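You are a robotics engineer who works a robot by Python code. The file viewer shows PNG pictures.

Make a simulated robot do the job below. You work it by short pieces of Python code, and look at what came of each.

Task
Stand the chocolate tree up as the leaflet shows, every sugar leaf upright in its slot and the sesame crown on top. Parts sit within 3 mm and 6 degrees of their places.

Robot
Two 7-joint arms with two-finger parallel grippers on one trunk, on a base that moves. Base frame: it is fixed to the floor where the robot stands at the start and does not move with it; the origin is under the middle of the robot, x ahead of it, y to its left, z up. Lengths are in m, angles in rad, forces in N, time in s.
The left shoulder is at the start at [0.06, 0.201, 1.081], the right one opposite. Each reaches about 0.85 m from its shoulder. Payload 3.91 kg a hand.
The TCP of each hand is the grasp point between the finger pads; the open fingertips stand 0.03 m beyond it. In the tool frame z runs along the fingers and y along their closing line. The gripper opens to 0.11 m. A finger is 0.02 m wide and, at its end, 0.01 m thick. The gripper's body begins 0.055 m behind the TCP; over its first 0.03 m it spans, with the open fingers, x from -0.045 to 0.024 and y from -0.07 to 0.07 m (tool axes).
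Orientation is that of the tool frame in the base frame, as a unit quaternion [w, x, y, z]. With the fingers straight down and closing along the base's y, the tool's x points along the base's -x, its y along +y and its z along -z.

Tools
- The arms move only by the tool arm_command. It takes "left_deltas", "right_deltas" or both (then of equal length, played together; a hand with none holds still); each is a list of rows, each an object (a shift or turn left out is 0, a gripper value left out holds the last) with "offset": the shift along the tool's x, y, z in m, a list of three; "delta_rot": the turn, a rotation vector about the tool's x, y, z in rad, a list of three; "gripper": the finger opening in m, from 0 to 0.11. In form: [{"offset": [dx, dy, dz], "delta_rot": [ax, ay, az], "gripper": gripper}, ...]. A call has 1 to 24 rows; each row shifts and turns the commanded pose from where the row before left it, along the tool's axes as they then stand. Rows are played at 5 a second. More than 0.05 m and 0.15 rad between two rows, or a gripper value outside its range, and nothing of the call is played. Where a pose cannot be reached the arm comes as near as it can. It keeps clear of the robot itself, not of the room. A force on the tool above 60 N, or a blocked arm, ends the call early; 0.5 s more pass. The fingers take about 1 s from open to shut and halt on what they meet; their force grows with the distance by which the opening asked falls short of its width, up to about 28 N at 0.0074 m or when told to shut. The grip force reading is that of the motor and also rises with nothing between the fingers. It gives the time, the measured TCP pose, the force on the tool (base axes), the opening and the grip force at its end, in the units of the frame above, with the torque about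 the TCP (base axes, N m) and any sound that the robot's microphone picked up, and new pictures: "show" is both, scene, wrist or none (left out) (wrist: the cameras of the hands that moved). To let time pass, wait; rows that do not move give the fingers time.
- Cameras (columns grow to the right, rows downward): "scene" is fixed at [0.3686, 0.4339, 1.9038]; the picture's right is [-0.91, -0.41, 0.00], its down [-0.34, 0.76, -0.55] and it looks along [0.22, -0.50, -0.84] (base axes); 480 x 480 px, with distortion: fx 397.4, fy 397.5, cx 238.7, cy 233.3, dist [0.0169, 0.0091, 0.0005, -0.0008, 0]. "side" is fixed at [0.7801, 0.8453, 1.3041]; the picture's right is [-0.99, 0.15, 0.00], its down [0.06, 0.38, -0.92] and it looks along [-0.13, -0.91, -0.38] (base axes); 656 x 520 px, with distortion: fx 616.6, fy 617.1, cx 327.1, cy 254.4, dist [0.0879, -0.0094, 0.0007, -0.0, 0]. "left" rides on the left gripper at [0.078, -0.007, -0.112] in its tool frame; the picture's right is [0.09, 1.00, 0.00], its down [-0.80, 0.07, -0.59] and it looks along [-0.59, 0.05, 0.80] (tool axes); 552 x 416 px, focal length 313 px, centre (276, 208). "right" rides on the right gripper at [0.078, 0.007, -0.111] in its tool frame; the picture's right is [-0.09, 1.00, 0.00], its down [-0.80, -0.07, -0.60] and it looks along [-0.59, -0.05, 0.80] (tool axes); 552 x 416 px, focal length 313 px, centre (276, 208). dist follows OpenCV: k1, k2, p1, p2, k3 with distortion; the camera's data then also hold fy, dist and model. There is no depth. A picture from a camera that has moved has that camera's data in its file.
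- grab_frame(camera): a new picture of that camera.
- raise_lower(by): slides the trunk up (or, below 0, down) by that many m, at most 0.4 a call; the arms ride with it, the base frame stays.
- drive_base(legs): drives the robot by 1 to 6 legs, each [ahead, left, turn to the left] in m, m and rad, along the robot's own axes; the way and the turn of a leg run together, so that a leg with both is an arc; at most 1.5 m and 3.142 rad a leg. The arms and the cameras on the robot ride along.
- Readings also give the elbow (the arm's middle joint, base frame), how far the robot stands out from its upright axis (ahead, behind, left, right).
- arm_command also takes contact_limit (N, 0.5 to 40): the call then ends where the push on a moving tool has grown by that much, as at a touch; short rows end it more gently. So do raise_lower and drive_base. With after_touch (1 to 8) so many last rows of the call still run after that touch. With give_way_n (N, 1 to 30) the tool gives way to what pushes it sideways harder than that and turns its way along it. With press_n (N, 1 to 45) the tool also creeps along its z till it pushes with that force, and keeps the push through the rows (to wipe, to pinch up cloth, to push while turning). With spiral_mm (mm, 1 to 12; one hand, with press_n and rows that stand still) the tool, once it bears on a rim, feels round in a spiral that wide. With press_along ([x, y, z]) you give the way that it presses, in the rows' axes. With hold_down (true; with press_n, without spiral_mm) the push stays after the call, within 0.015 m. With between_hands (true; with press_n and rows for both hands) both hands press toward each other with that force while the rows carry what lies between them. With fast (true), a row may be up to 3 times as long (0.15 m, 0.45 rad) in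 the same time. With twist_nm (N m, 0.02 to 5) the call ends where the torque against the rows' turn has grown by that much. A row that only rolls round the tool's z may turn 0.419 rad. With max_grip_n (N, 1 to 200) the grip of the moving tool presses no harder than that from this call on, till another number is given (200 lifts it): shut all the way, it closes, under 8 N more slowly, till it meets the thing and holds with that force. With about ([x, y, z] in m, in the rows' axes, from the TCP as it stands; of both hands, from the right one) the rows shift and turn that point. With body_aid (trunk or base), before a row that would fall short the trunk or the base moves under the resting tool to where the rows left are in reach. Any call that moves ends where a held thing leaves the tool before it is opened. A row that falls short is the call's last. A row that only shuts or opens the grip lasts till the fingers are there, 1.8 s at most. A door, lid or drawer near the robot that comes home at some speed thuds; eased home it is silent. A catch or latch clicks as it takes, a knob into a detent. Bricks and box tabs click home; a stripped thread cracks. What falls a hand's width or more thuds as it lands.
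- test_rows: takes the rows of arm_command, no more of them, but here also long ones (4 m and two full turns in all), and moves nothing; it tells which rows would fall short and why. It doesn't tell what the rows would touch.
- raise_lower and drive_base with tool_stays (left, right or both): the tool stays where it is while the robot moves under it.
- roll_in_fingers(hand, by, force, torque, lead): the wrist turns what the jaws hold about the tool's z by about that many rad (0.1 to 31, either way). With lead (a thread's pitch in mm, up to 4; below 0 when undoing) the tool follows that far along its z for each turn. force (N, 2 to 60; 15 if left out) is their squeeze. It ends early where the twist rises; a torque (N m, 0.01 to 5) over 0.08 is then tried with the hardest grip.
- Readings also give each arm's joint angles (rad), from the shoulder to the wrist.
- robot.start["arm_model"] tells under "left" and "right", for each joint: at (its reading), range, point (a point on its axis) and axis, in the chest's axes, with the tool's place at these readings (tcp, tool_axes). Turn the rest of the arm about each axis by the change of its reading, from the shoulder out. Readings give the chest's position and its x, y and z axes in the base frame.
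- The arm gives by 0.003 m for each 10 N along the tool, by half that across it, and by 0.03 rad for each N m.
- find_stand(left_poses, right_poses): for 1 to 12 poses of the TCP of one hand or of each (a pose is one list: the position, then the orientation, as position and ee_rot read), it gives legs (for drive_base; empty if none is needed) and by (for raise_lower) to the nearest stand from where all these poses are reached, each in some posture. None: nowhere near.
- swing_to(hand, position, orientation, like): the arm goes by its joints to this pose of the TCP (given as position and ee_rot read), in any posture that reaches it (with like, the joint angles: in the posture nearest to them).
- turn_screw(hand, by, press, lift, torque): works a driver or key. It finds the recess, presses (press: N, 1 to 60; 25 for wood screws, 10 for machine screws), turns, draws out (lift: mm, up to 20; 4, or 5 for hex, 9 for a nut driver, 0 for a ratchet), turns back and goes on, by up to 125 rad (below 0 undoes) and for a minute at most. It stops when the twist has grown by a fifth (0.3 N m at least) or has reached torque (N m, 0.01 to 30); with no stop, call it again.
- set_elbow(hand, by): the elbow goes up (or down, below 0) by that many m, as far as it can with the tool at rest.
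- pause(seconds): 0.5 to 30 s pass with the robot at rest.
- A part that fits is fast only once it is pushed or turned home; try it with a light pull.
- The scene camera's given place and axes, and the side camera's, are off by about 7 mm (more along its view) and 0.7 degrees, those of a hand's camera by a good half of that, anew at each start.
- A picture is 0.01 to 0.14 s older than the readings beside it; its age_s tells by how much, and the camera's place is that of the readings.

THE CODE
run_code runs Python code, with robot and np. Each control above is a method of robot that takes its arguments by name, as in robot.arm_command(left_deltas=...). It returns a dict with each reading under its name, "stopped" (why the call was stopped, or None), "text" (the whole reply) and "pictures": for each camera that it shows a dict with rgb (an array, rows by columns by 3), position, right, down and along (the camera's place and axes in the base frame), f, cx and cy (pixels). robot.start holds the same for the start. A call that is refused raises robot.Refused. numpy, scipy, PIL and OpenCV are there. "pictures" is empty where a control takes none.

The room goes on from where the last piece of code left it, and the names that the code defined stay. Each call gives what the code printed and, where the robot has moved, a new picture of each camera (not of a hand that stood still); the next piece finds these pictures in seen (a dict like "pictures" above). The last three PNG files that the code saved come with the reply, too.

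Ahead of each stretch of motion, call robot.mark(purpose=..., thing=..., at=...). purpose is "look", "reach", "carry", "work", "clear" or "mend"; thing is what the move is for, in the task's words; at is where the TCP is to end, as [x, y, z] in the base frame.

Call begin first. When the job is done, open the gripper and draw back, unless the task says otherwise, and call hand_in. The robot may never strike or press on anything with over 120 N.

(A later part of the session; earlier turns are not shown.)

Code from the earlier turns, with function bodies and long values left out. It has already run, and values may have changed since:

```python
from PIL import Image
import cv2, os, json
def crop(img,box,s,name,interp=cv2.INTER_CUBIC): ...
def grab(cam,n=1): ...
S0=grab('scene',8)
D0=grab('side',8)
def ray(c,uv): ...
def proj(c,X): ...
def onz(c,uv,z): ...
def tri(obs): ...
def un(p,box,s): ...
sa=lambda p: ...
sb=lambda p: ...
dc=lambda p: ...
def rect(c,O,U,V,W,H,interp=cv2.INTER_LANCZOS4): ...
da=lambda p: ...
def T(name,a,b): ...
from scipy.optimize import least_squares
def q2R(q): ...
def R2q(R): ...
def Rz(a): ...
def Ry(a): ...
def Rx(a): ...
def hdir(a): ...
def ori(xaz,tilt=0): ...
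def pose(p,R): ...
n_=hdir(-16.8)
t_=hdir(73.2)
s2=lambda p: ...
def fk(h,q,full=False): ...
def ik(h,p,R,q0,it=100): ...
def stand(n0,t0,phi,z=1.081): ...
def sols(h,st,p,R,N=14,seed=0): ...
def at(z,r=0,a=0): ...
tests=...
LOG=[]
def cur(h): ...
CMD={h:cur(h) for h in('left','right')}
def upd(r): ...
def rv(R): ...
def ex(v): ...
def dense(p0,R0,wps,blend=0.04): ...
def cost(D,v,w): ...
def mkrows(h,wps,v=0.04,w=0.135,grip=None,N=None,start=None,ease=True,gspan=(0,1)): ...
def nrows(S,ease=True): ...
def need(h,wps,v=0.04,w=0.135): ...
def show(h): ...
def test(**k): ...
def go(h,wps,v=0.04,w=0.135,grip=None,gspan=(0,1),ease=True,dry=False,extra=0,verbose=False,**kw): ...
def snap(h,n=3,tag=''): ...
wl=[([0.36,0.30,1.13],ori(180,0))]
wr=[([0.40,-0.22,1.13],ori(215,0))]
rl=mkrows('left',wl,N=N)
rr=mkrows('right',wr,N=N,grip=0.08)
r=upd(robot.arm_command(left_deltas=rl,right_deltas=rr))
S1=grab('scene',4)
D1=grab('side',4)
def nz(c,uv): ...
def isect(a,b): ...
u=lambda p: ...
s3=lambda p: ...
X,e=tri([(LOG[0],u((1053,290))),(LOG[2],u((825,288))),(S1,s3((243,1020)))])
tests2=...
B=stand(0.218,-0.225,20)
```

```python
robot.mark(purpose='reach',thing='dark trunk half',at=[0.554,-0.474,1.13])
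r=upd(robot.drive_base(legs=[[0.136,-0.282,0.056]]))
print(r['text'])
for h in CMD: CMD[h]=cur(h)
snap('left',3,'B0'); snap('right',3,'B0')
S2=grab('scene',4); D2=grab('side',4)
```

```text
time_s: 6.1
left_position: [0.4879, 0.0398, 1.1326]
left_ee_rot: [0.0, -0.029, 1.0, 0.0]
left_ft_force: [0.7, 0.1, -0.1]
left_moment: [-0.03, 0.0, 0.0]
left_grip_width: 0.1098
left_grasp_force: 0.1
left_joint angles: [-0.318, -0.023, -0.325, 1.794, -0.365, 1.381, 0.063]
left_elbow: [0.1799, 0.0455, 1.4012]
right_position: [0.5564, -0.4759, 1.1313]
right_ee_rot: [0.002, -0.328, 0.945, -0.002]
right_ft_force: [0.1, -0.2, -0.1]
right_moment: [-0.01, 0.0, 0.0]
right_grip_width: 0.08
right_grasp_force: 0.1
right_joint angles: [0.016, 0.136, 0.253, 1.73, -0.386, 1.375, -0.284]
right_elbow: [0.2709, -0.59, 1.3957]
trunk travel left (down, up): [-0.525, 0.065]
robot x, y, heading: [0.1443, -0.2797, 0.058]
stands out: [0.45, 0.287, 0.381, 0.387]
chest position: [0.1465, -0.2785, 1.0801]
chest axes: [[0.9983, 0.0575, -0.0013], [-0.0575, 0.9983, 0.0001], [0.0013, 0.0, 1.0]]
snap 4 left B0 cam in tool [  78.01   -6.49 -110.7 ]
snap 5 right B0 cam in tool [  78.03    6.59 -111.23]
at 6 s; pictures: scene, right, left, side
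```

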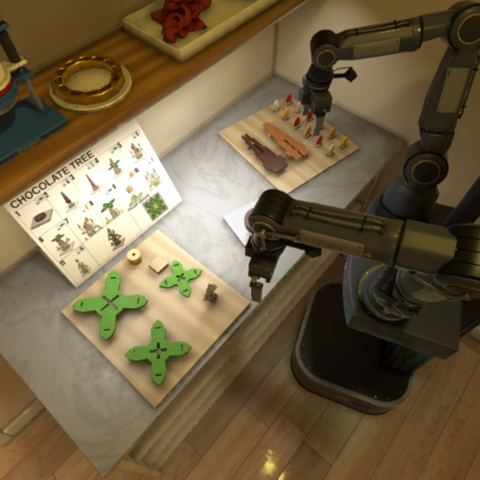

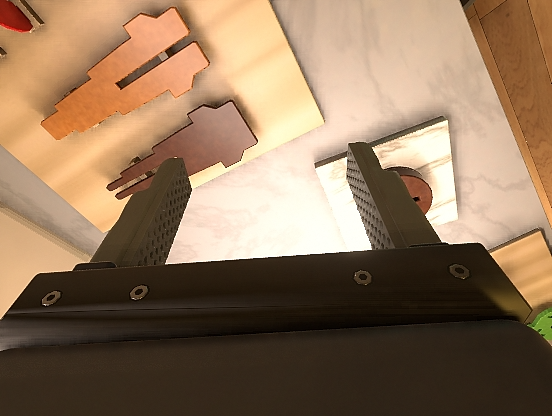

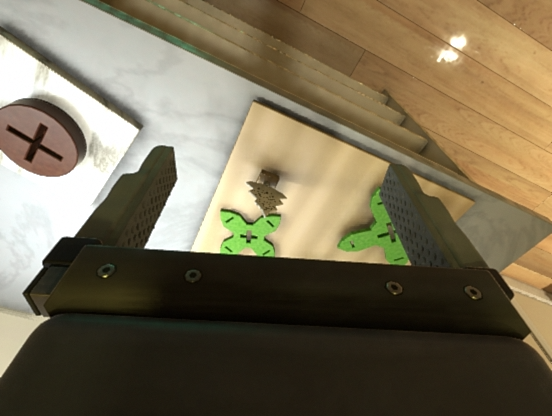

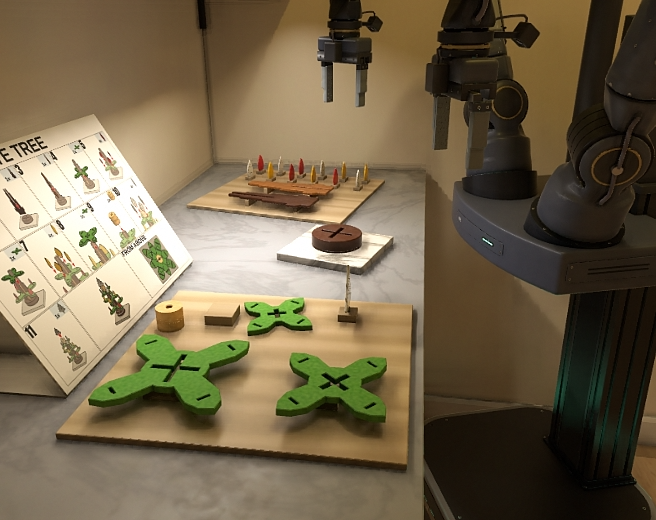

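```python
def ortho(c,ctr,az,w,h,res=0.00025,z=None,interp=cv2.INTER_CUBIC,grid=0.01):
    """top view: picture right = az direction, up = az+90"""
    U=hdir(az); V=-hdir(az+90); ctr=np.array(ctr,float)
    W,H=int(round(w/res)),int(round(h/res))
    im=rect(c,ctr-U*w/2-V*h/2,U*w,V*h,W,H,interp).copy()
    if grid:
        for k in range(-int(w/2/grid),int(w/2/grid)+1):
            x=int(round(W/2+k*grid/res)); cv2.line(im,(x,0),(x,14 if k%5 else 28),(0,255,255),1)
        for k in range(-int(h/2/grid),int(h/2/grid)+1):
            y=int(round(H/2+k*grid/res)); cv2.line(im,(0,y),(14 if k%5 else 28,y),(0,255,255),1)
    return im
def save(im,n): Image.fromarray(im).save(n)
c=LOG[5]
crop(c['rgb'],(20,0,290,215),5,'a.png')
save(ortho(c,[0.685,-0.563,0.886],-28.5,0.28,0.22),'b.png')
crop(LOG[4]['rgb'],(0,80,420,270),3.4,'c.png')
for c in LOG:
    Rc=np.stack([c['right'],c['down'],c['along']],1)
    print(c['id'],np.round((c['R'].T@Rc).ravel(),4))
```

```text
0 [ 0.0851 -0.8003 -0.5934  0.9964  0.0674  0.0521 -0.0017 -0.5958  0.8032]
1 [-0.0876 -0.8005 -0.5929  0.9961 -0.0704 -0.0523  0.0001 -0.5952  0.8035]
2 [ 0.0869 -0.8013 -0.5919  0.9962  0.0704  0.051   0.0008 -0.5941  0.8044]
3 [-0.0883 -0.801  -0.5921  0.9961 -0.0707 -0.053   0.0006 -0.5945  0.8041]
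4 [ 0.0876 -0.8024 -0.5903  0.9963  0.0692  0.0537 -0.0022 -0.5927  0.8054]
5 [-0.0856 -0.8008 -0.5926  0.9964 -0.0696 -0.0501 -0.0012 -0.5948  0.8038]
at 6 s; pictures: a.png, b.png, c.png
```

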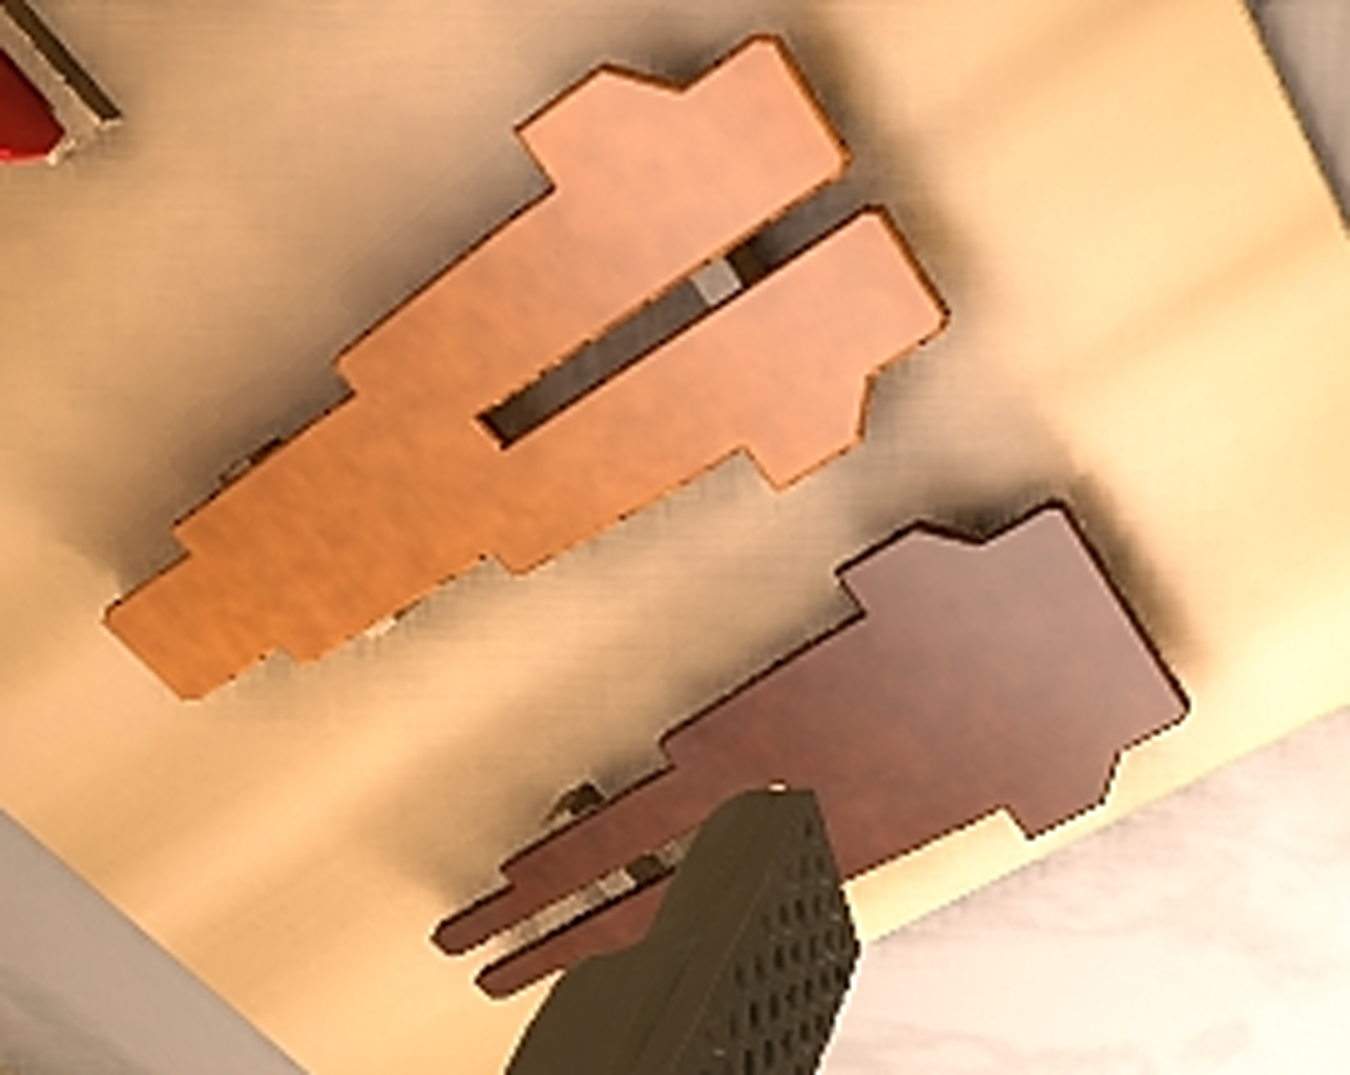

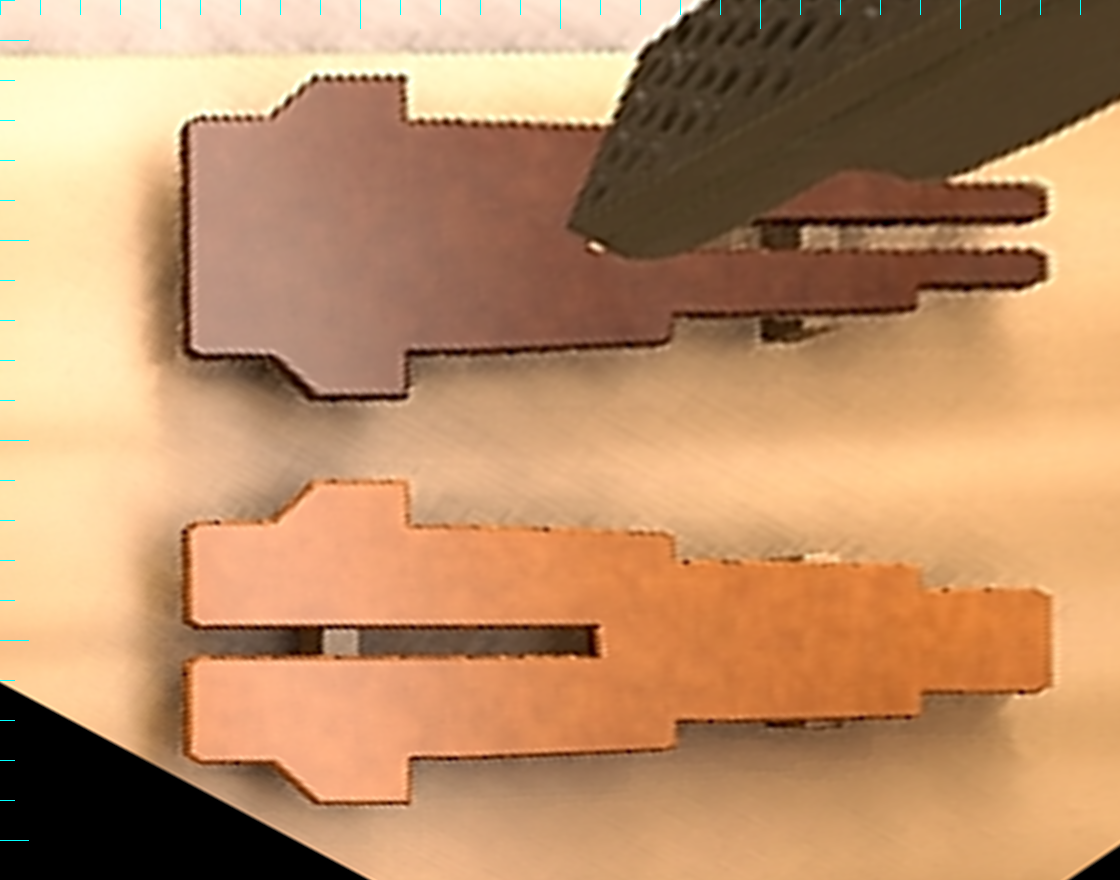

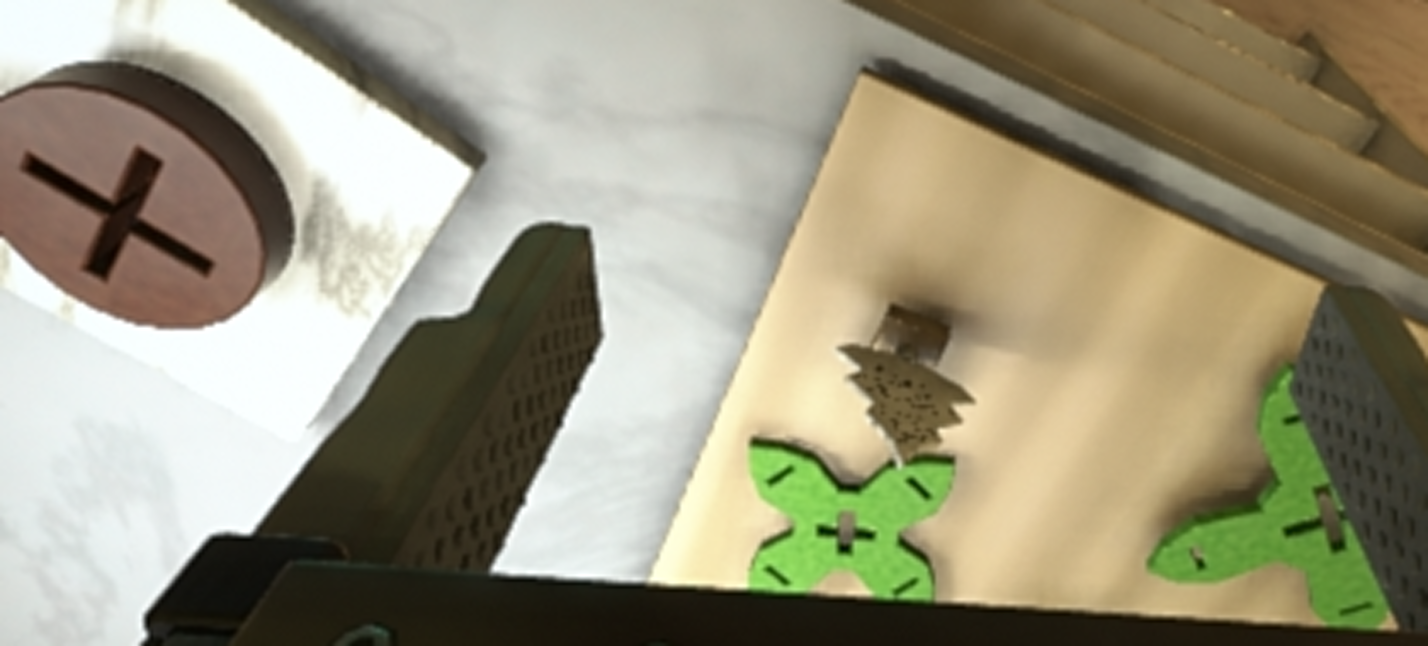

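```python
robot.mark(purpose='reach',thing='dark trunk half',at=[0.70,-0.514,0.905])
w1=[([0.645,-0.55,1.04],ori(275,0))]
w2=[([0.725,-0.527,0.99],ori(331.5,12))]
rows=mkrows('right',w1)+mkrows('right',w2,start=(np.array(w1[0][0]),w1[0][1])); print(len(rows)); test(right=rows)
go('right',w1); snap('right',4,'d1')
```

```text
20
every row is in reach
right t 8.4 p [ 0.6462 -0.5498  1.0393] err mm [ 1.2  0.2 -0.7] deg [-0.32 -0.01  0.27] F [0.2, 0.2, -0.5] M [0.02, -0.03, 0.01] g 0.08 0.0 q [ 0.27  0.42  0.26  1.56 -0.49  1.2  -1.45] el [0.3577, -0.6089, 1.3586] stop None
snap 6 right d1 cam in tool [  77.79    8.45 -111.76]
at 8 s; pictures: scene, right, side
```

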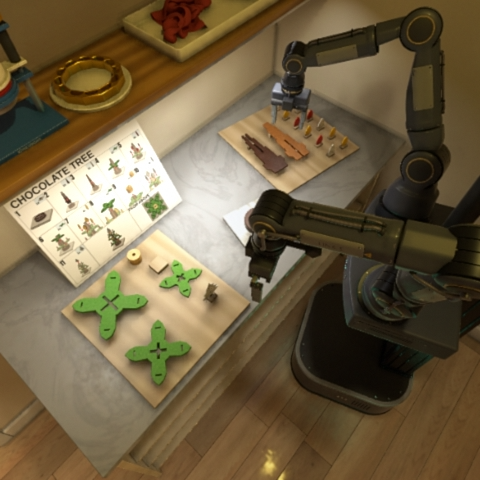

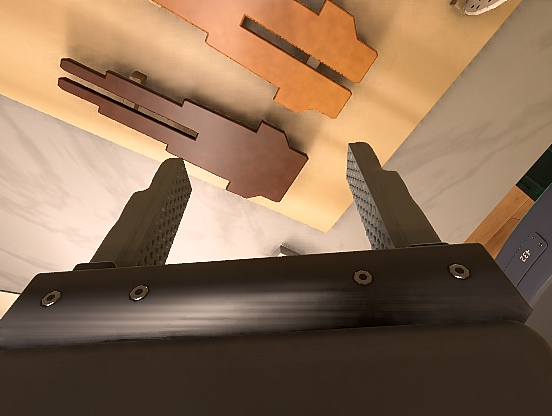

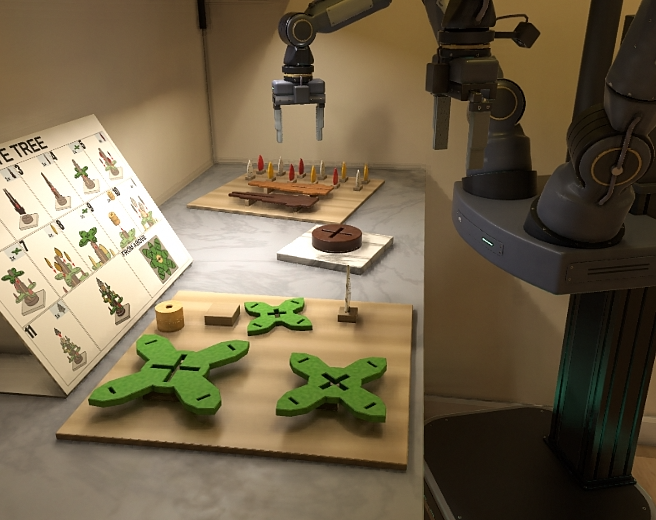

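```python
go('right',w2); snap('right',4,'d2')
ims=[ortho(LOG[i],[0.685,-0.563,0.886],-28.5,0.28,0.22,res=0.0004) for i in (5,6,7)]
save(np.concatenate([np.concatenate(ims[:2],1),np.concatenate([ims[2],np.mean(ims,0).astype(np.uint8)],1)],0),'a.png')
```

```text
right t 10.9 p [ 0.7251 -0.5264  0.9899] err mm [ 0.1  0.6 -0.1] deg [0.1  0.17 0.2 ] F [0.0, -0.6, -0.5] M [-0.01, -0.05, -0.03] g 0.08 0.0 q [ 0.32  0.84  0.43  1.08 -0.55  1.49 -2.45] el [0.4645, -0.6151, 1.2642] stop None
snap 7 right d2 cam in tool [  78.09    6.2  -110.39]
at 11 s; pictures: scene, right, side, a.png
```

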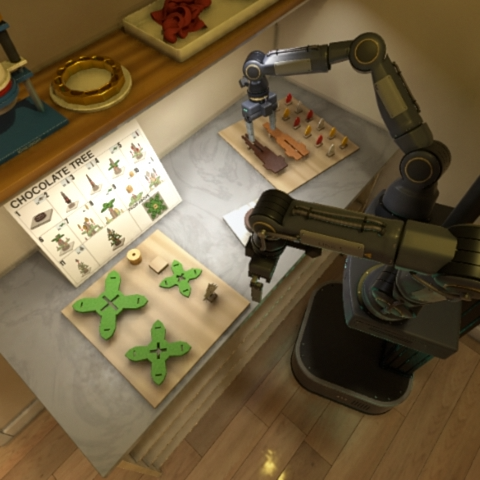

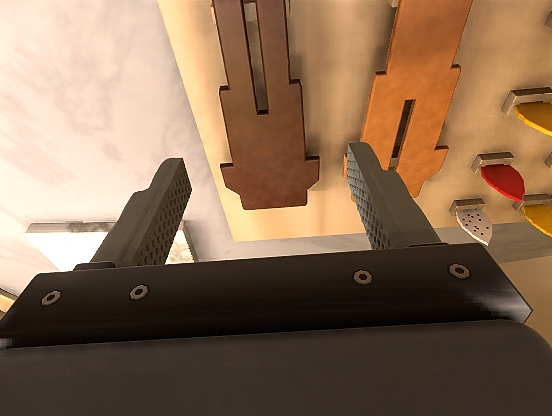

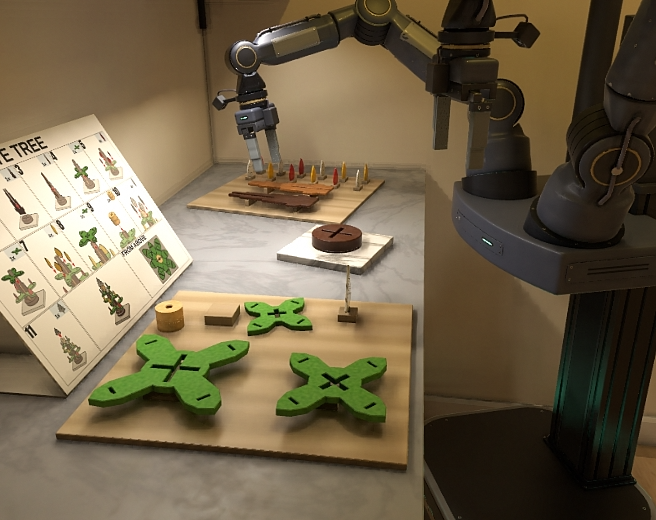

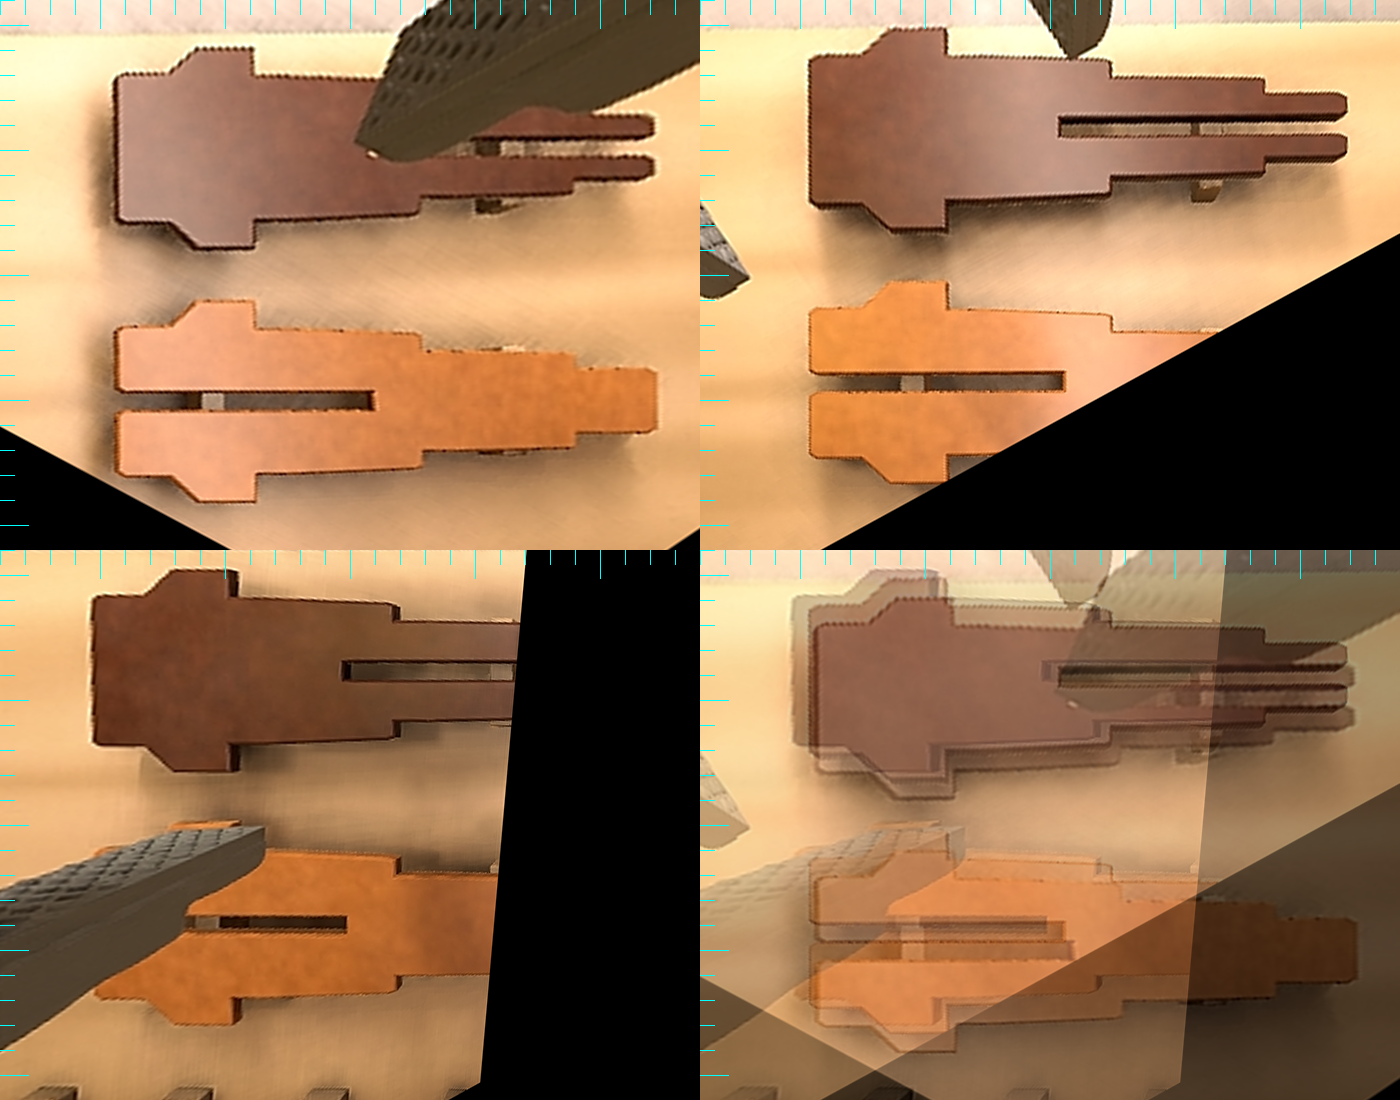

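```python
from scipy.ndimage import map_coordinates
CAL={'left':np.zeros(6),'right':np.zeros(6),'scene':np.zeros(6),'side':np.zeros(6)}
for c,n in ((S0,'scene'),(S1,'scene'),(S2,'scene'),(D0,'side'),(D1,'side'),(D2,'side')): c['hand']=n
def orthon(M):
    U,_,Vt=np.linalg.svd(M); return U@Vt
def cam(c,cal=None,pv=None):
    """corrected camera; cal = [dt(3) m, dr(3) rad] in camera axes; pv = per-view world shift/turn about the TCP"""
    if cal is None: cal=CAL[c['hand']]
    if '_R' not in c: c['_R']=orthon(np.stack([c['right'],c['down'],c['along']],1))
    R=c['_R']; p=c['position']+R@cal[:3]; R=R@ex(cal[3:])
    if pv is not None:
        E=ex(pv[3:]); o=c.get('tcp',p); p=o+E@(p-o)+pv[:3]; R=E@R
    d=dict(c); d.update(position=p,right=R[:,0],down=R[:,1],along=R[:,2]); return d
def o2uv(c,pt,ctr=(0.685,-0.563,0.886),az=-28.5,W=700,H=550,res=0.0004):
    X=np.array(ctr)+hdir(az)*(pt[0]+.5-W/2)*res-hdir(az+90)*(pt[1]+.5-H/2)*res
    return proj(c,X)[0]
obs={ # name: {view: ortho px}
'd_sh_t':{5:(254,48),6:(246,28),7:(234,21)},'d_sh_b':{5:(254,246),6:(246,228),7:(232,221)},
'd_s2_b':{5:(419,211),6:(411,192),7:(394,186)},'d_s2_t':{6:(411,61),7:(395,55)},'d_s3_b':{5:(574,192),6:(564,173)},
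'd_slot':{6:(359,126),7:(342,121)},'l_slot':{5:(376,400),6:(365,381),7:(347,374)},'l_sh_t':{5:(256,301),6:(247,282)},'l_sh_b':{5:(256,501),7:(235,474)},
'l_s2_t':{5:(421,335),6:(412,316),7:(397,308)},'l_s2_b':{5:(421,467),7:(398,439)},'d_tab':{5:(118,148),6:(110,130),7:(93,120)}}
PT={k:[(LOG[v],o2uv(LOG[v],p)) for v,p in d.items()] for k,d in obs.items()}
PT['bc2']=[(LOG[3],(87,125)),(LOG[5],(324,121.5)),(LOG[6],(326,232.5)),(LOG[7],(234,240.5))]
PT['m1']=[(LOG[3],(201.5,114.5)),(LOG[5],(448.5,121))]
PT['m2']=[(LOG[3],(96.5,171)),(LOG[5],(314,167.5))]
PT['m3']=[(LOG[3],(265,215)),(LOG[5],(457,219.5))]
def pba(PT,free=('right',)):
    names=list(PT); X0=np.array([tri([(cam(c),np.array(uv)) for c,uv in PT[k]])[0] for k in names])
    def f(x):
        cal={h:x[6*i:6*i+6] for i,h in enumerate(free)}; X=x[6*len(free):].reshape(-1,3); r=[]
        for k,Xk in zip(names,X):
            for c,uv in PT[k]: r+=list(proj(cam(c,cal.get(c['hand'])),Xk)[0]-uv)
        for h in free: r+=list(cal[h]/np.array([.005]*3+[.008]*3)*.5)
        return np.array(r)
    s=least_squares(f,np.r_[np.concatenate([CAL[h] for h in free]),X0.ravel()],loss='soft_l1',x_scale=1e-3)
    print('rms',np.sqrt(np.mean(s.fun**2)))
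    for i,h in enumerate(free): CAL[h]=s.x[6*i:6*i+6]; print(h,CAL[h][:3]*1e3,np.degrees(CAL[h][3:]))
    return dict(zip(names,s.x[6*len(free):].reshape(-1,3))),s
X,s=pba(PT)
for k in X: print(k,X[k],[np.round(proj(cam(c),X[k])[0]-uv,1).tolist() for c,uv in PT[k]])
```

```text
rms 0.29554689531395073
right [5.4285 1.0353 3.2869] [0.7494 0.5701 0.0112]
d_sh_t [ 0.6873 -0.4579  0.882 ] [[0.4, 0.0], [-0.3, -0.3], [0.1, 0.2]]
d_sh_b [ 0.6495 -0.5281  0.8834] [[-0.1, -0.4], [-0.3, -0.2], [-0.3, 0.3]]
d_s2_b [ 0.7135 -0.5466  0.8844] [[-0.3, 0.2], [0.3, 0.1], [-0.0, -0.1]]
d_s2_t [ 0.7383 -0.5007  0.8837] [[0.0, 0.2], [0.1, -0.1]]
d_s3_b [ 0.7711 -0.5686  0.8835] [[0.0, 0.2], [0.1, -0.1]]
d_slot [ 0.7077 -0.5142  0.8847] [[-0.0, -0.1], [-0.0, 0.0]]
l_slot [ 0.6623 -0.604   0.8857] [[0.2, -0.1], [-0.1, 0.3], [0.4, -0.1]]
l_sh_t [ 0.6395 -0.5474  0.8852] [[-0.0, -0.1], [-0.1, 0.1]]
l_sh_b [ 0.6029 -0.618   0.8838] [[-0.2, -0.1], [-0.2, 0.0]]
l_s2_t [ 0.6911 -0.5901  0.884 ] [[0.1, 0.0], [-0.0, -0.0], [0.1, 0.0]]
l_s2_b [ 0.6666 -0.6365  0.884 ] [[-0.1, -0.0], [-0.1, 0.0]]
d_tab [ 0.6204 -0.4677  0.8833] [[0.3, -0.2], [-0.5, 0.3], [0.4, -0.1]]
bc2 [ 0.5747 -0.3811  0.8581] [[-0.1, -0.4], [0.3, 0.7], [-0.1, -0.1], [0.2, -0.1]]
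m1 [ 0.4861 -0.261   0.87  ] [[0.0, 1.1], [0.0, -1.1]]
m2 [ 0.6309 -0.3547  0.8647] [[-0.0, -0.5], [-0.0, 0.5]]
m3 [ 0.5797 -0.1215  0.8679] [[0.0, 0.1], [0.0, -0.1]]
at 11 s; pictures: none, as the robot has not moved
```

```python
def inpoly(rings,P):
    ins=np.zeros(len(P),bool)
    for r in rings:
        a=r; b=np.roll(r,-1,0)
        x,y=P[:,0:1],P[:,1:2]
        cond=((a[:,1]>y)!=(b[:,1]>y))&(x<(b[:,0]-a[:,0])*(y-a[:,1])/np.where(b[:,1]==a[:,1],1e-12,b[:,1]-a[:,1])+a[:,0])
        ins^=(cond.sum(1)%2==1)
    return ins
class Pr:
    """prism; first ring is the outline, the others are holes"""
    def __init__(s,rings,z0,z1,R,t,use=True,skip=None,caps=(0,1),vert=False):
        s.rings=[]
        for i,r in enumerate(rings):
            r=np.array(r,float); s.rings.append(r)
        s.z0,s.z1,s.R,s.t,s.use,s.skip,s.caps,s.vert=z0,z1,np.array(R),np.array(t,float),use,skip,caps,vert
    def segs(s):
        a=np.concatenate(s.rings); b=np.concatenate([np.roll(r,-1,0) for r in s.rings]); n=len(a)
        A=np.r_[np.c_[a,np.full(n,s.z0)],np.c_[a,np.full(n,s.z1)]]; B=np.r_[np.c_[b,np.full(n,s.z0)],np.c_[b,np.full(n,s.z1)]]
        if s.vert: A,B=np.r_[A,A[:n]],np.r_[B,A[n:]]
        return A@s.R.T+s.t,B@s.R.T+s.t
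    def normals(s):
        out=[]
        for i,r in enumerate(s.rings):
            d=np.roll(r,-1,0)-r; ar=np.sum(r[:,0]*np.roll(r[:,1],-1)-np.roll(r[:,0],-1)*r[:,1])
            nn=np.c_[d[:,1],-d[:,0]]*np.sign(ar)*(1 if i==0 else -1)
            out.append(nn/np.maximum(np.linalg.norm(nn,axis=1,keepdims=True),1e-12))
        return np.concatenate(out)
    def hides(s,X,C,eps=0.0008):
        x=(X-s.t)@s.R; c=(C-s.t)@s.R; d=c-x; L=np.linalg.norm(d,axis=1); d=d/L[:,None]
        lo=np.r_[s.rings[0].min(0),s.z0+1e-4]; hi=np.r_[s.rings[0].max(0),s.z1-1e-4]
        dd=np.where(abs(d)<1e-9,1e-9,d); t0=(lo-x)/dd; t1=(hi-x)/dd
        ta=np.maximum(np.minimum(t0,t1).max(1),eps); tb=np.minimum(np.maximum(t0,t1).min(1),L)
        m=np.where(tb>ta)[0]; out=np.zeros(len(X),bool)
        if len(m):
            K=16; tt=ta[m,None]+(tb-ta)[m,None]*np.linspace(0.01,.99,K)
            Pp=x[m,None,:2]+d[m,None,:2]*tt[...,None]
            out[m]=inpoly(s.rings,Pp.reshape(-1,2)).reshape(-1,K).any(1)
        return out
def box(x0,x1,y0,y1): return [(x0,y0),(x1,y0),(x1,y1),(x0,y1)]
CIT={'right':np.array([.078,.007,-.1112]),'left':np.array([.0777,-.0068,-.1113])}
def gripper_prisms(p,R,g,m=0.0015):
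    out=[]
    for sg in (1,-1):
        y=lambda a,b:(min(sg*a,sg*b),max(sg*a,sg*b))
        out.append(Pr([box(-.0105-m,.0105+m,*y(g/2-m*.5,g/2+.011+m))],-.06,.030+m,R,p,use=False))
        out.append(Pr([box(-.0115-m,.0115+m,*y(g/2,g/2+.018+m))],-.06,.012+m,R,p,use=False))
        out.append(Pr([box(-.013-m,.013+m,*y(g/2,g/2+.024+m))],-.06,-.008,R,p,use=False))
    out.append(Pr([box(-.045,.025,-.075,.075)],-.10,-.051,R,p,use=False))
    return out
def measure(c,prisms,rad=3,step=2.5,thr=6,occ=(),minsep=2.0):
    cc=cam(c,pv=c.get('pv')); C=cc['position']; H,W=c['rgb'].shape[:2]
    if '_f' not in c: c['_f']=cv2.GaussianBlur(c['rgb'].astype(np.float32),(0,0),0.6)
    allp=list(prisms)+list(occ)
    if c['hand'] in('left','right'): allp+=gripper_prisms(c['tcp'],c['R'],c['g'])
    res=[];off=0
    for pr in prisms:
        A,B=pr.segs(); nrm=pr.normals(); n=len(nrm)
        if pr.use:
            cl=(C-pr.t)@pr.R; a2=np.concatenate(pr.rings); side=((cl[:2]-a2)*nrm).sum(1)>0
            vis=np.r_[(side|(cl[2]<pr.z0))&(0 in pr.caps),(side|(cl[2]>pr.z1))&(1 in pr.caps)]
            if pr.vert: vis=np.r_[vis,np.ones(n,bool)]
            ua,ub=proj(cc,A),proj(cc,B); front=((A-C)@cc['along']>.02)&((B-C)@cc['along']>.02)
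            for i in np.where(vis&front)[0]:
                L=np.linalg.norm(ub[i]-ua[i])
                if L<1.5 or L>3000: continue
                mg=min(1.5,L/2) if len(a2)<200 else 0
                k=max(1,int((L-2*mg)/step)); fr=(mg+(np.arange(k)+.5)/k*(L-2*mg))/L
                X=A[i]+(B[i]-A[i])*fr[:,None]; uv=proj(cc,X); tg=(ub[i]-ua[i])/L; nn=np.array([-tg[1],tg[0]])
                ok=(uv[:,0]>rad+2)&(uv[:,0]<W-rad-3)&(uv[:,1]>rad+2)&(uv[:,1]<H-rad-3)
                if pr.skip is not None: ok&=~pr.skip((X-pr.t)@pr.R)
                wgt=np.ones(k); rr=np.full(k,float(rad))
                if i<2*n and side[i%n]:
                    j=(i+n)%(2*n); sep=abs((proj(cc,A[j]+(B[j]-A[j])*fr[:,None])-uv)@nn)
                    inner=(i>=n and cl[2]>pr.z1) or (i<n and cl[2]<pr.z0)
                    if inner: ok&=sep>minsep+.5
                    else: wgt=np.where((sep<minsep)&(sep>.4),.4,1)
                    rr=np.where(sep>minsep,np.minimum(rad,np.maximum(sep*.5,1.2)),rad) if rad<=3 else rr
                for q in np.where(ok)[0]: res.append((off+i,fr[q],*X[q],*uv[q],*nn,wgt[q],rr[q]))
        off+=len(A)
    if not res: return None
    r=np.array(res); hid=np.zeros(len(r),bool)
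    for pr in allp: hid|=pr.hides(r[:,2:5],C)
    r=r[~hid]
    if len(r)==0: return None
    ss=np.arange(-rad-1,rad+1.01,.25); prof=0
    for tt in (-.7,0,.7):
        xs=r[:,5:6]+r[:,7:8]*ss+tt*r[:,8:9]; ys=r[:,6:7]+r[:,8:9]*ss-tt*r[:,7:8]
        prof=prof+np.stack([map_coordinates(c['_f'][...,k],[ys,xs],order=1,mode='nearest') for k in range(3)],-1)/3
    g=np.linalg.norm(prof[:,4:]-prof[:,:-4],axis=2); s2=ss[2:-2]
    pk=(g[:,1:-1]>=g[:,:-2])&(g[:,1:-1]>g[:,2:])&(abs(s2[1:-1])<=r[:,10:11])
    sc=np.where(pk,g[:,1:-1]*np.exp(-.5*(s2[1:-1]/(1.2*rad))**2),0); j=sc.argmax(1)+1; I=np.arange(len(r))
    ok=sc.max(1)>thr
    # centroid round the peak
    wv=np.maximum(g-0.6*g[I,j][:,None],0)*(abs(s2[None]-s2[j][:,None])<=1.0); d=(wv*s2).sum(1)/np.maximum(wv.sum(1),1e-9)
    r=r[ok]; d=d[ok]; st=g[I,j][ok]
    return dict(i=r[:,0].astype(int),fr=r[:,1],uv=r[:,5:7]+r[:,7:9]*d[:,None],n=r[:,7:9],w=r[:,9]*np.minimum(1,st/25))
def allsegs(prisms):
    s=[p.segs() for p in prisms]; return np.concatenate([a for a,b in s]),np.concatenate([b for a,b in s])
def fit(model,P,free,views,rads=(4,2.5,1.5,1.5),cal=(),pv=None,prior=None,extra=None,occ=None,verbose=True,perview=False,sig=0.35):
    """model(P,c)->prisms. free: names in P. cal: cameras to calibrate. pv: (sigma m, sigma rad) for per-view pose noise"""
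    P=dict(P); prior=prior or {}
    for rad in rads:
        M=[measure(c,model(P,c),rad,occ=occ(c) if occ else ()) for c in views]
        def unpack(x):
            Q=dict(P); Q.update({k:x[i] for i,k in enumerate(free)}); o=len(free)
            cl={h:x[o+6*i:o+6*i+6] for i,h in enumerate(cal)}; o+=6*len(cal)
            pvs=[x[o+6*i:o+6*i+6] for i in range(len(views))] if pv else [c.get('pv') for c in views]
            return Q,cl,pvs
        def f(x,split=False):
            Q,cl,pvs=unpack(x); r=[]; AB=None
            for c,m,v in zip(views,M,pvs):
                if m is None: r.append(np.zeros(0)); continue
                if AB is None or perview: AB=allsegs(model(Q,c))
                A,B=AB; X=A[m['i']]+(B-A)[m['i']]*m['fr'][:,None]
                e=((proj(cam(c,cl.get(c['hand']),v),X)-m['uv'])*m['n']).sum(1)
                if split: r.append(e)
                else:
                    e=e/sig; r.append(np.sign(e)*np.sqrt(np.log1p(e*e))*m['w']*0.5)
            if split: return r
            for h in cal: r.append(cl[h]/np.array(([.004]*3+[.007]*3) if h in('left','right') else ([.008]*3+[.012]*3)))
            if pv:
                for c,v in zip(views,pvs): r.append(v/(np.array([pv[0]]*3+[pv[1]]*3) if c['hand'] in('left','right') else 1e-6))
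            for k,(mu,sg) in prior.items(): r.append(np.array([(Q[k]-mu)/sg]))
            if extra: r.append(extra(Q,cl,pvs))
            return np.concatenate(r)
        x0=np.array([P[k] for k in free]+[v for h in cal for v in CAL[h]]+([v for c in views for v in (c.get('pv') if c.get('pv') is not None else np.zeros(6))] if pv else []),float)
        sig0=sig; sig=max(sig0,rad*.3) if rad>2 else sig0
        s=least_squares(f,x0,method='lm',x_scale='jac',max_nfev=25*(len(x0)+1),ftol=1e-5,xtol=1e-7); sig=sig0
        P,cl,pvs=unpack(s.x)
        for h in cal: CAL[h]=cl[h].copy()
        if pv:
            for c,v in zip(views,pvs): c['pv']=v.copy()
    try: sd=np.sqrt(np.diag(np.linalg.inv(s.jac.T@s.jac)))
    except Exception: sd=np.full(len(x0),np.nan)
    if verbose:
        print(' '.join(f'{k}={P[k]:.4f}({sd[i]:.4f})' for i,k in enumerate(free)))
        for i,h in enumerate(cal):
            o=len(free)+6*i; print(h,'mm',np.round(CAL[h][:3]*1e3,2),'deg',np.round(np.degrees(CAL[h][3:]),3),'sd',np.round(sd[o:o+3]*1e3,2),np.round(np.degrees(sd[o+3:o+6]),3))
        for c,e in zip(views,f(s.x,True)):
            print('  view',c.get('id',c['hand']),len(e),'med',round(float(np.median(abs(e))),2) if len(e) else None, (np.round(c['pv'][:3]*1e3,2),np.round(np.degrees(c['pv'][3:]),3)) if pv else '')
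    fit.M=M
    return P
def draw(c,prisms,s=3,bx=None,M=None,pad=15):
    cc=cam(c,pv=c.get('pv')); H,W=c['rgb'].shape[:2]; C=cc['position']
    A,B=allsegs([p for p in prisms if p.use]); X=np.concatenate([a+(b-a)*np.linspace(0,1,max(2,int(np.linalg.norm(b-a)/0.0007)))[:,None] for a,b in zip(A,B)])
    X=X[(X-C)@cc['along']>.02]; hid=np.zeros(len(X),bool)
    for p in list(prisms)+(gripper_prisms(c['tcp'],c['R'],c['g'],0) if c['hand'] in('left','right') else []): hid|=p.hides(X,C)
    uv=proj(cc,X[~hid]); uv=uv[(uv[:,0]>=0)&(uv[:,0]<W)&(uv[:,1]>=0)&(uv[:,1]<H)]
    if bx is None: bx=(max(0,int(uv[:,0].min())-pad),max(0,int(uv[:,1].min())-pad),min(W,int(uv[:,0].max())+pad),min(H,int(uv[:,1].max())+pad))
    if s>50: s=min(s/(bx[2]-bx[0]),s/(bx[3]-bx[1]))
    im=cv2.resize(c['rgb'][bx[1]:bx[3],bx[0]:bx[2]],None,fx=s,fy=s,interpolation=cv2.INTER_CUBIC)
    for p in (uv-bx[:2]+.5)*s-.5: cv2.circle(im,(int(round(p[0])),int(round(p[1]))),0 if s<3.5 else 1,(0,255,255),-1)
    if M is not None:
        for p in (M['uv']-bx[:2]+.5)*s-.5: cv2.circle(im,(int(round(p[0])),int(round(p[1]))),1,(0,0,255),-1)
    return im
def tile(ims,cols=2):
    h=max(i.shape[0] for i in ims); w=max(i.shape[1] for i in ims); rows=-(-len(ims)//cols)
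    o=np.zeros((h*rows,w*cols,3),np.uint8)
    for k,i in enumerate(ims): o[k//cols*h:k//cols*h+i.shape[0],k%cols*w:k%cols*w+i.shape[1]]=i
    return o
G=dict(L=.216,w0=.0295,s0=.022,s1=.032,w1=.040,s2=.055,w2a=.029,w2b=.0265,s3=.122,w3a=.0198,w3b=.0187,s4=.183,w4=.0127,w4b=.0125,sl=.004,se=.103,th=.006)
def half(P,kind):
    ch=.002
    up=[(0,P['w0']-ch),(ch,P['w0']),(P['s0'],P['w0']),(P['s1'],P['w1']),(P['s2'],P['w1']),(P['s2'],P['w2a']),(P['s3'],P['w2b']),(P['s3'],P['w3a']),(P['s4'],P['w3b']),(P['s4'],P['w4']),(P['L']-.004,P['w4b']),(P['L'],P['w4b']-ch)]
    if kind=='dark': up=up+[(P['L'],P['sl']+ch),(P['L']-.003,P['sl']),(P['se'],P['sl'])]
    else: up=[(P['se2'],P['sl']),(ch,P['sl']),(0,P['sl']+ch)]+up
    return [up+[(x,-y) for x,y in up[::-1]]]
def cross(a,b): return [(a,-b),(a,b),(b,b),(b,a),(-b,a),(-b,b),(-a,b),(-a,-b),(-b,-b),(-b,-a),(b,-a),(b,-b)]
def circ(r,n=48,ph=0): return [(r*np.cos(a),r*np.sin(a)) for a in np.arange(n)*2*np.pi/n+ph]
G.update(se2=.103,dx=.6200,dy=-.4675,da=-28.5,lx=.5723,ly=-.5555,la=-28.5,pz=.884)
def m_plates(P,c=None):
    return [Pr(half(P,'dark'),-P['th'],0,Rz(P['da']),[P['dx'],P['dy'],P['pz']]),Pr(half(P,'light'),-P['th'],0,Rz(P['la']),[P['lx'],P['ly'],P['pz']])]
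V=[LOG[5],LOG[6],LOG[7]]
G=fit(m_plates,G,['dx','dy','da','lx','ly','la'],V,rads=(5,3))
shape=['L','w0','s0','s1','w1','s2','w2a','w2b','s3','w3a','w3b','s4','w4','w4b','sl','se','se2','th']
G=fit(m_plates,G,['dx','dy','da','lx','ly','la','pz']+shape,V,rads=(3,2,1.5),cal=('right',))
save(tile([draw(c,m_plates(G),700,M=m) for c,m in zip(V,fit.M)]),'a.png')
```

```text
dx=0.6196(0.0002) dy=-0.4674(0.0002) da=-27.7236(0.0854) lx=0.5718(0.0002) ly=-0.5556(0.0002) la=-28.3058(0.0977)
  view 5 336 med 0.67 
  view 6 692 med 0.28 
  view 7 550 med 0.71 
dx=0.6214(0.0003) dy=-0.4661(0.0003) da=-28.5459(0.2695) lx=0.5732(0.0007) ly=-0.5547(0.0006) la=-28.5659(0.2717) pz=0.8885(0.0017) L=0.2156(0.0010) w0=0.0296(0.0002) s0=0.0212(0.0005) s1=0.0325(0.0005) w1=0.0398(0.0002) s2=0.0555(0.0004) w2a=0.0290(0.0002) w2b=0.0268(0.0002) s3=0.1205(0.0006) w3a=0.0199(0.0001) w3b=0.0185(0.0001) s4=0.1813(0.0009) w4=0.0126(0.0002) w4b=0.0125(0.0002) sl=0.0039(0.0000) se=0.1038(0.0007) se2=0.1019(0.0005) th=0.0059(0.0001)
right mm [ 6.14 -2.26 -0.62] deg [-0.516  0.1    0.379] sd [1.08 1.17 1.69] [0.1   0.183 0.208]
  view 5 323 med 0.34 
  view 6 703 med 0.14 
  view 7 562 med 0.35
at 11 s; pictures: a.png
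```

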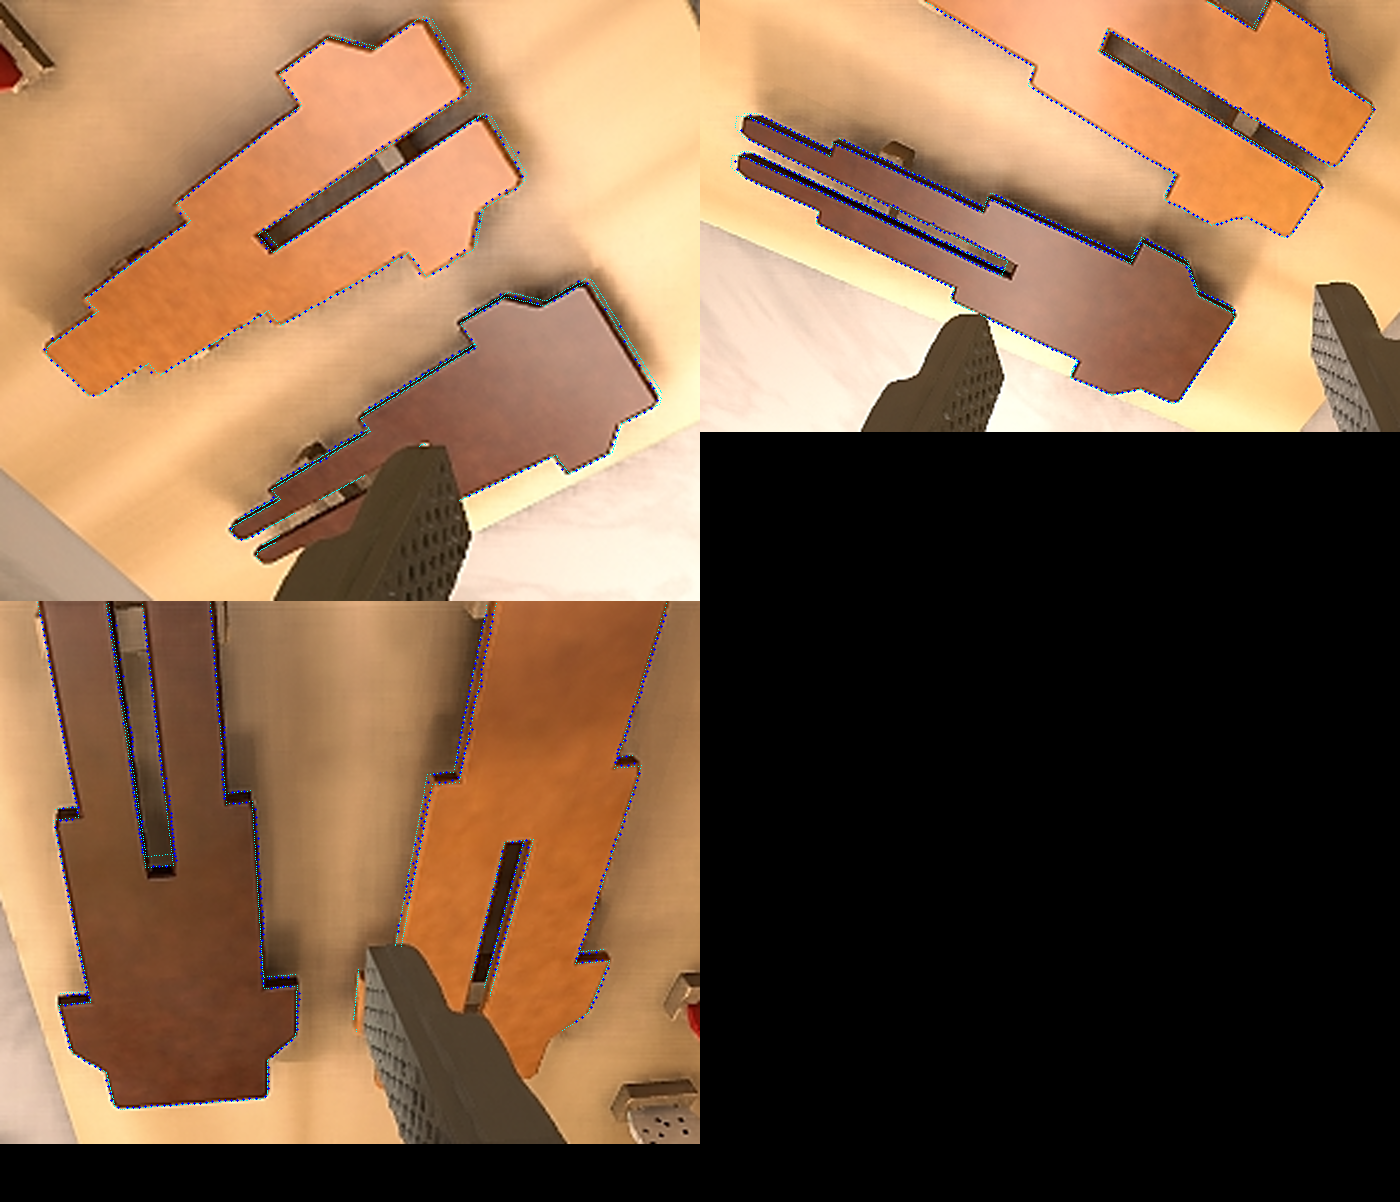

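```python
G.update(se=.1015,bx=.651,by=-.629,ba=-28.5,bw=.1875,bh=.1795,bz=.863,bt=.006,mx=.604,my=-.239,ma=-32.2,mw=.0835,mz=.871,mt=.014,fr=.0445,fz=.895,fa=.0305,fb=.004,fx=.604,fy=-.239,cx=.756,cy=.132,ca=-16.6,cw=.1895,ch=.179)
def m_foot(P,c=None):
    return [Pr([box(-P['mw'],P['mw'],-P['mw'],P['mw'])],-P['mt'],0,Rz(P['ma']),[P['mx'],P['my'],P['mz']]),
            Pr([circ(P['fr'],32),cross(P['fa'],P['fb'])],P['mz'],P['fz'],Rz(P['ma']),[P['fx'],P['fy'],0],caps=(1,))]
def m_boards(P,c=None):
    return [Pr([box(-P['bw'],P['bw'],-P['bh'],P['bh'])],-P['bt'],0,Rz(P['ba']),[P['bx'],P['by'],P['bz']]),
            Pr([box(-P['cw'],P['cw'],-P['ch'],P['ch'])],-P['bt'],0,Rz(P['ca']),[P['cx'],P['cy'],P['bz']])]
def m_all(P,c=None): return m_plates(P)+m_foot(P)+m_boards(P)
V=[LOG[3],LOG[5],LOG[6],LOG[7],S0,D0]
save(tile([draw(c,m_all(G),700) for c in V]),'a.png')
save(tile([draw(c,m_all(G),700) for c in (LOG[0],LOG[2],LOG[4],LOG[1])]),'b.png')
```

```text
at 11 s; pictures: b.png
```

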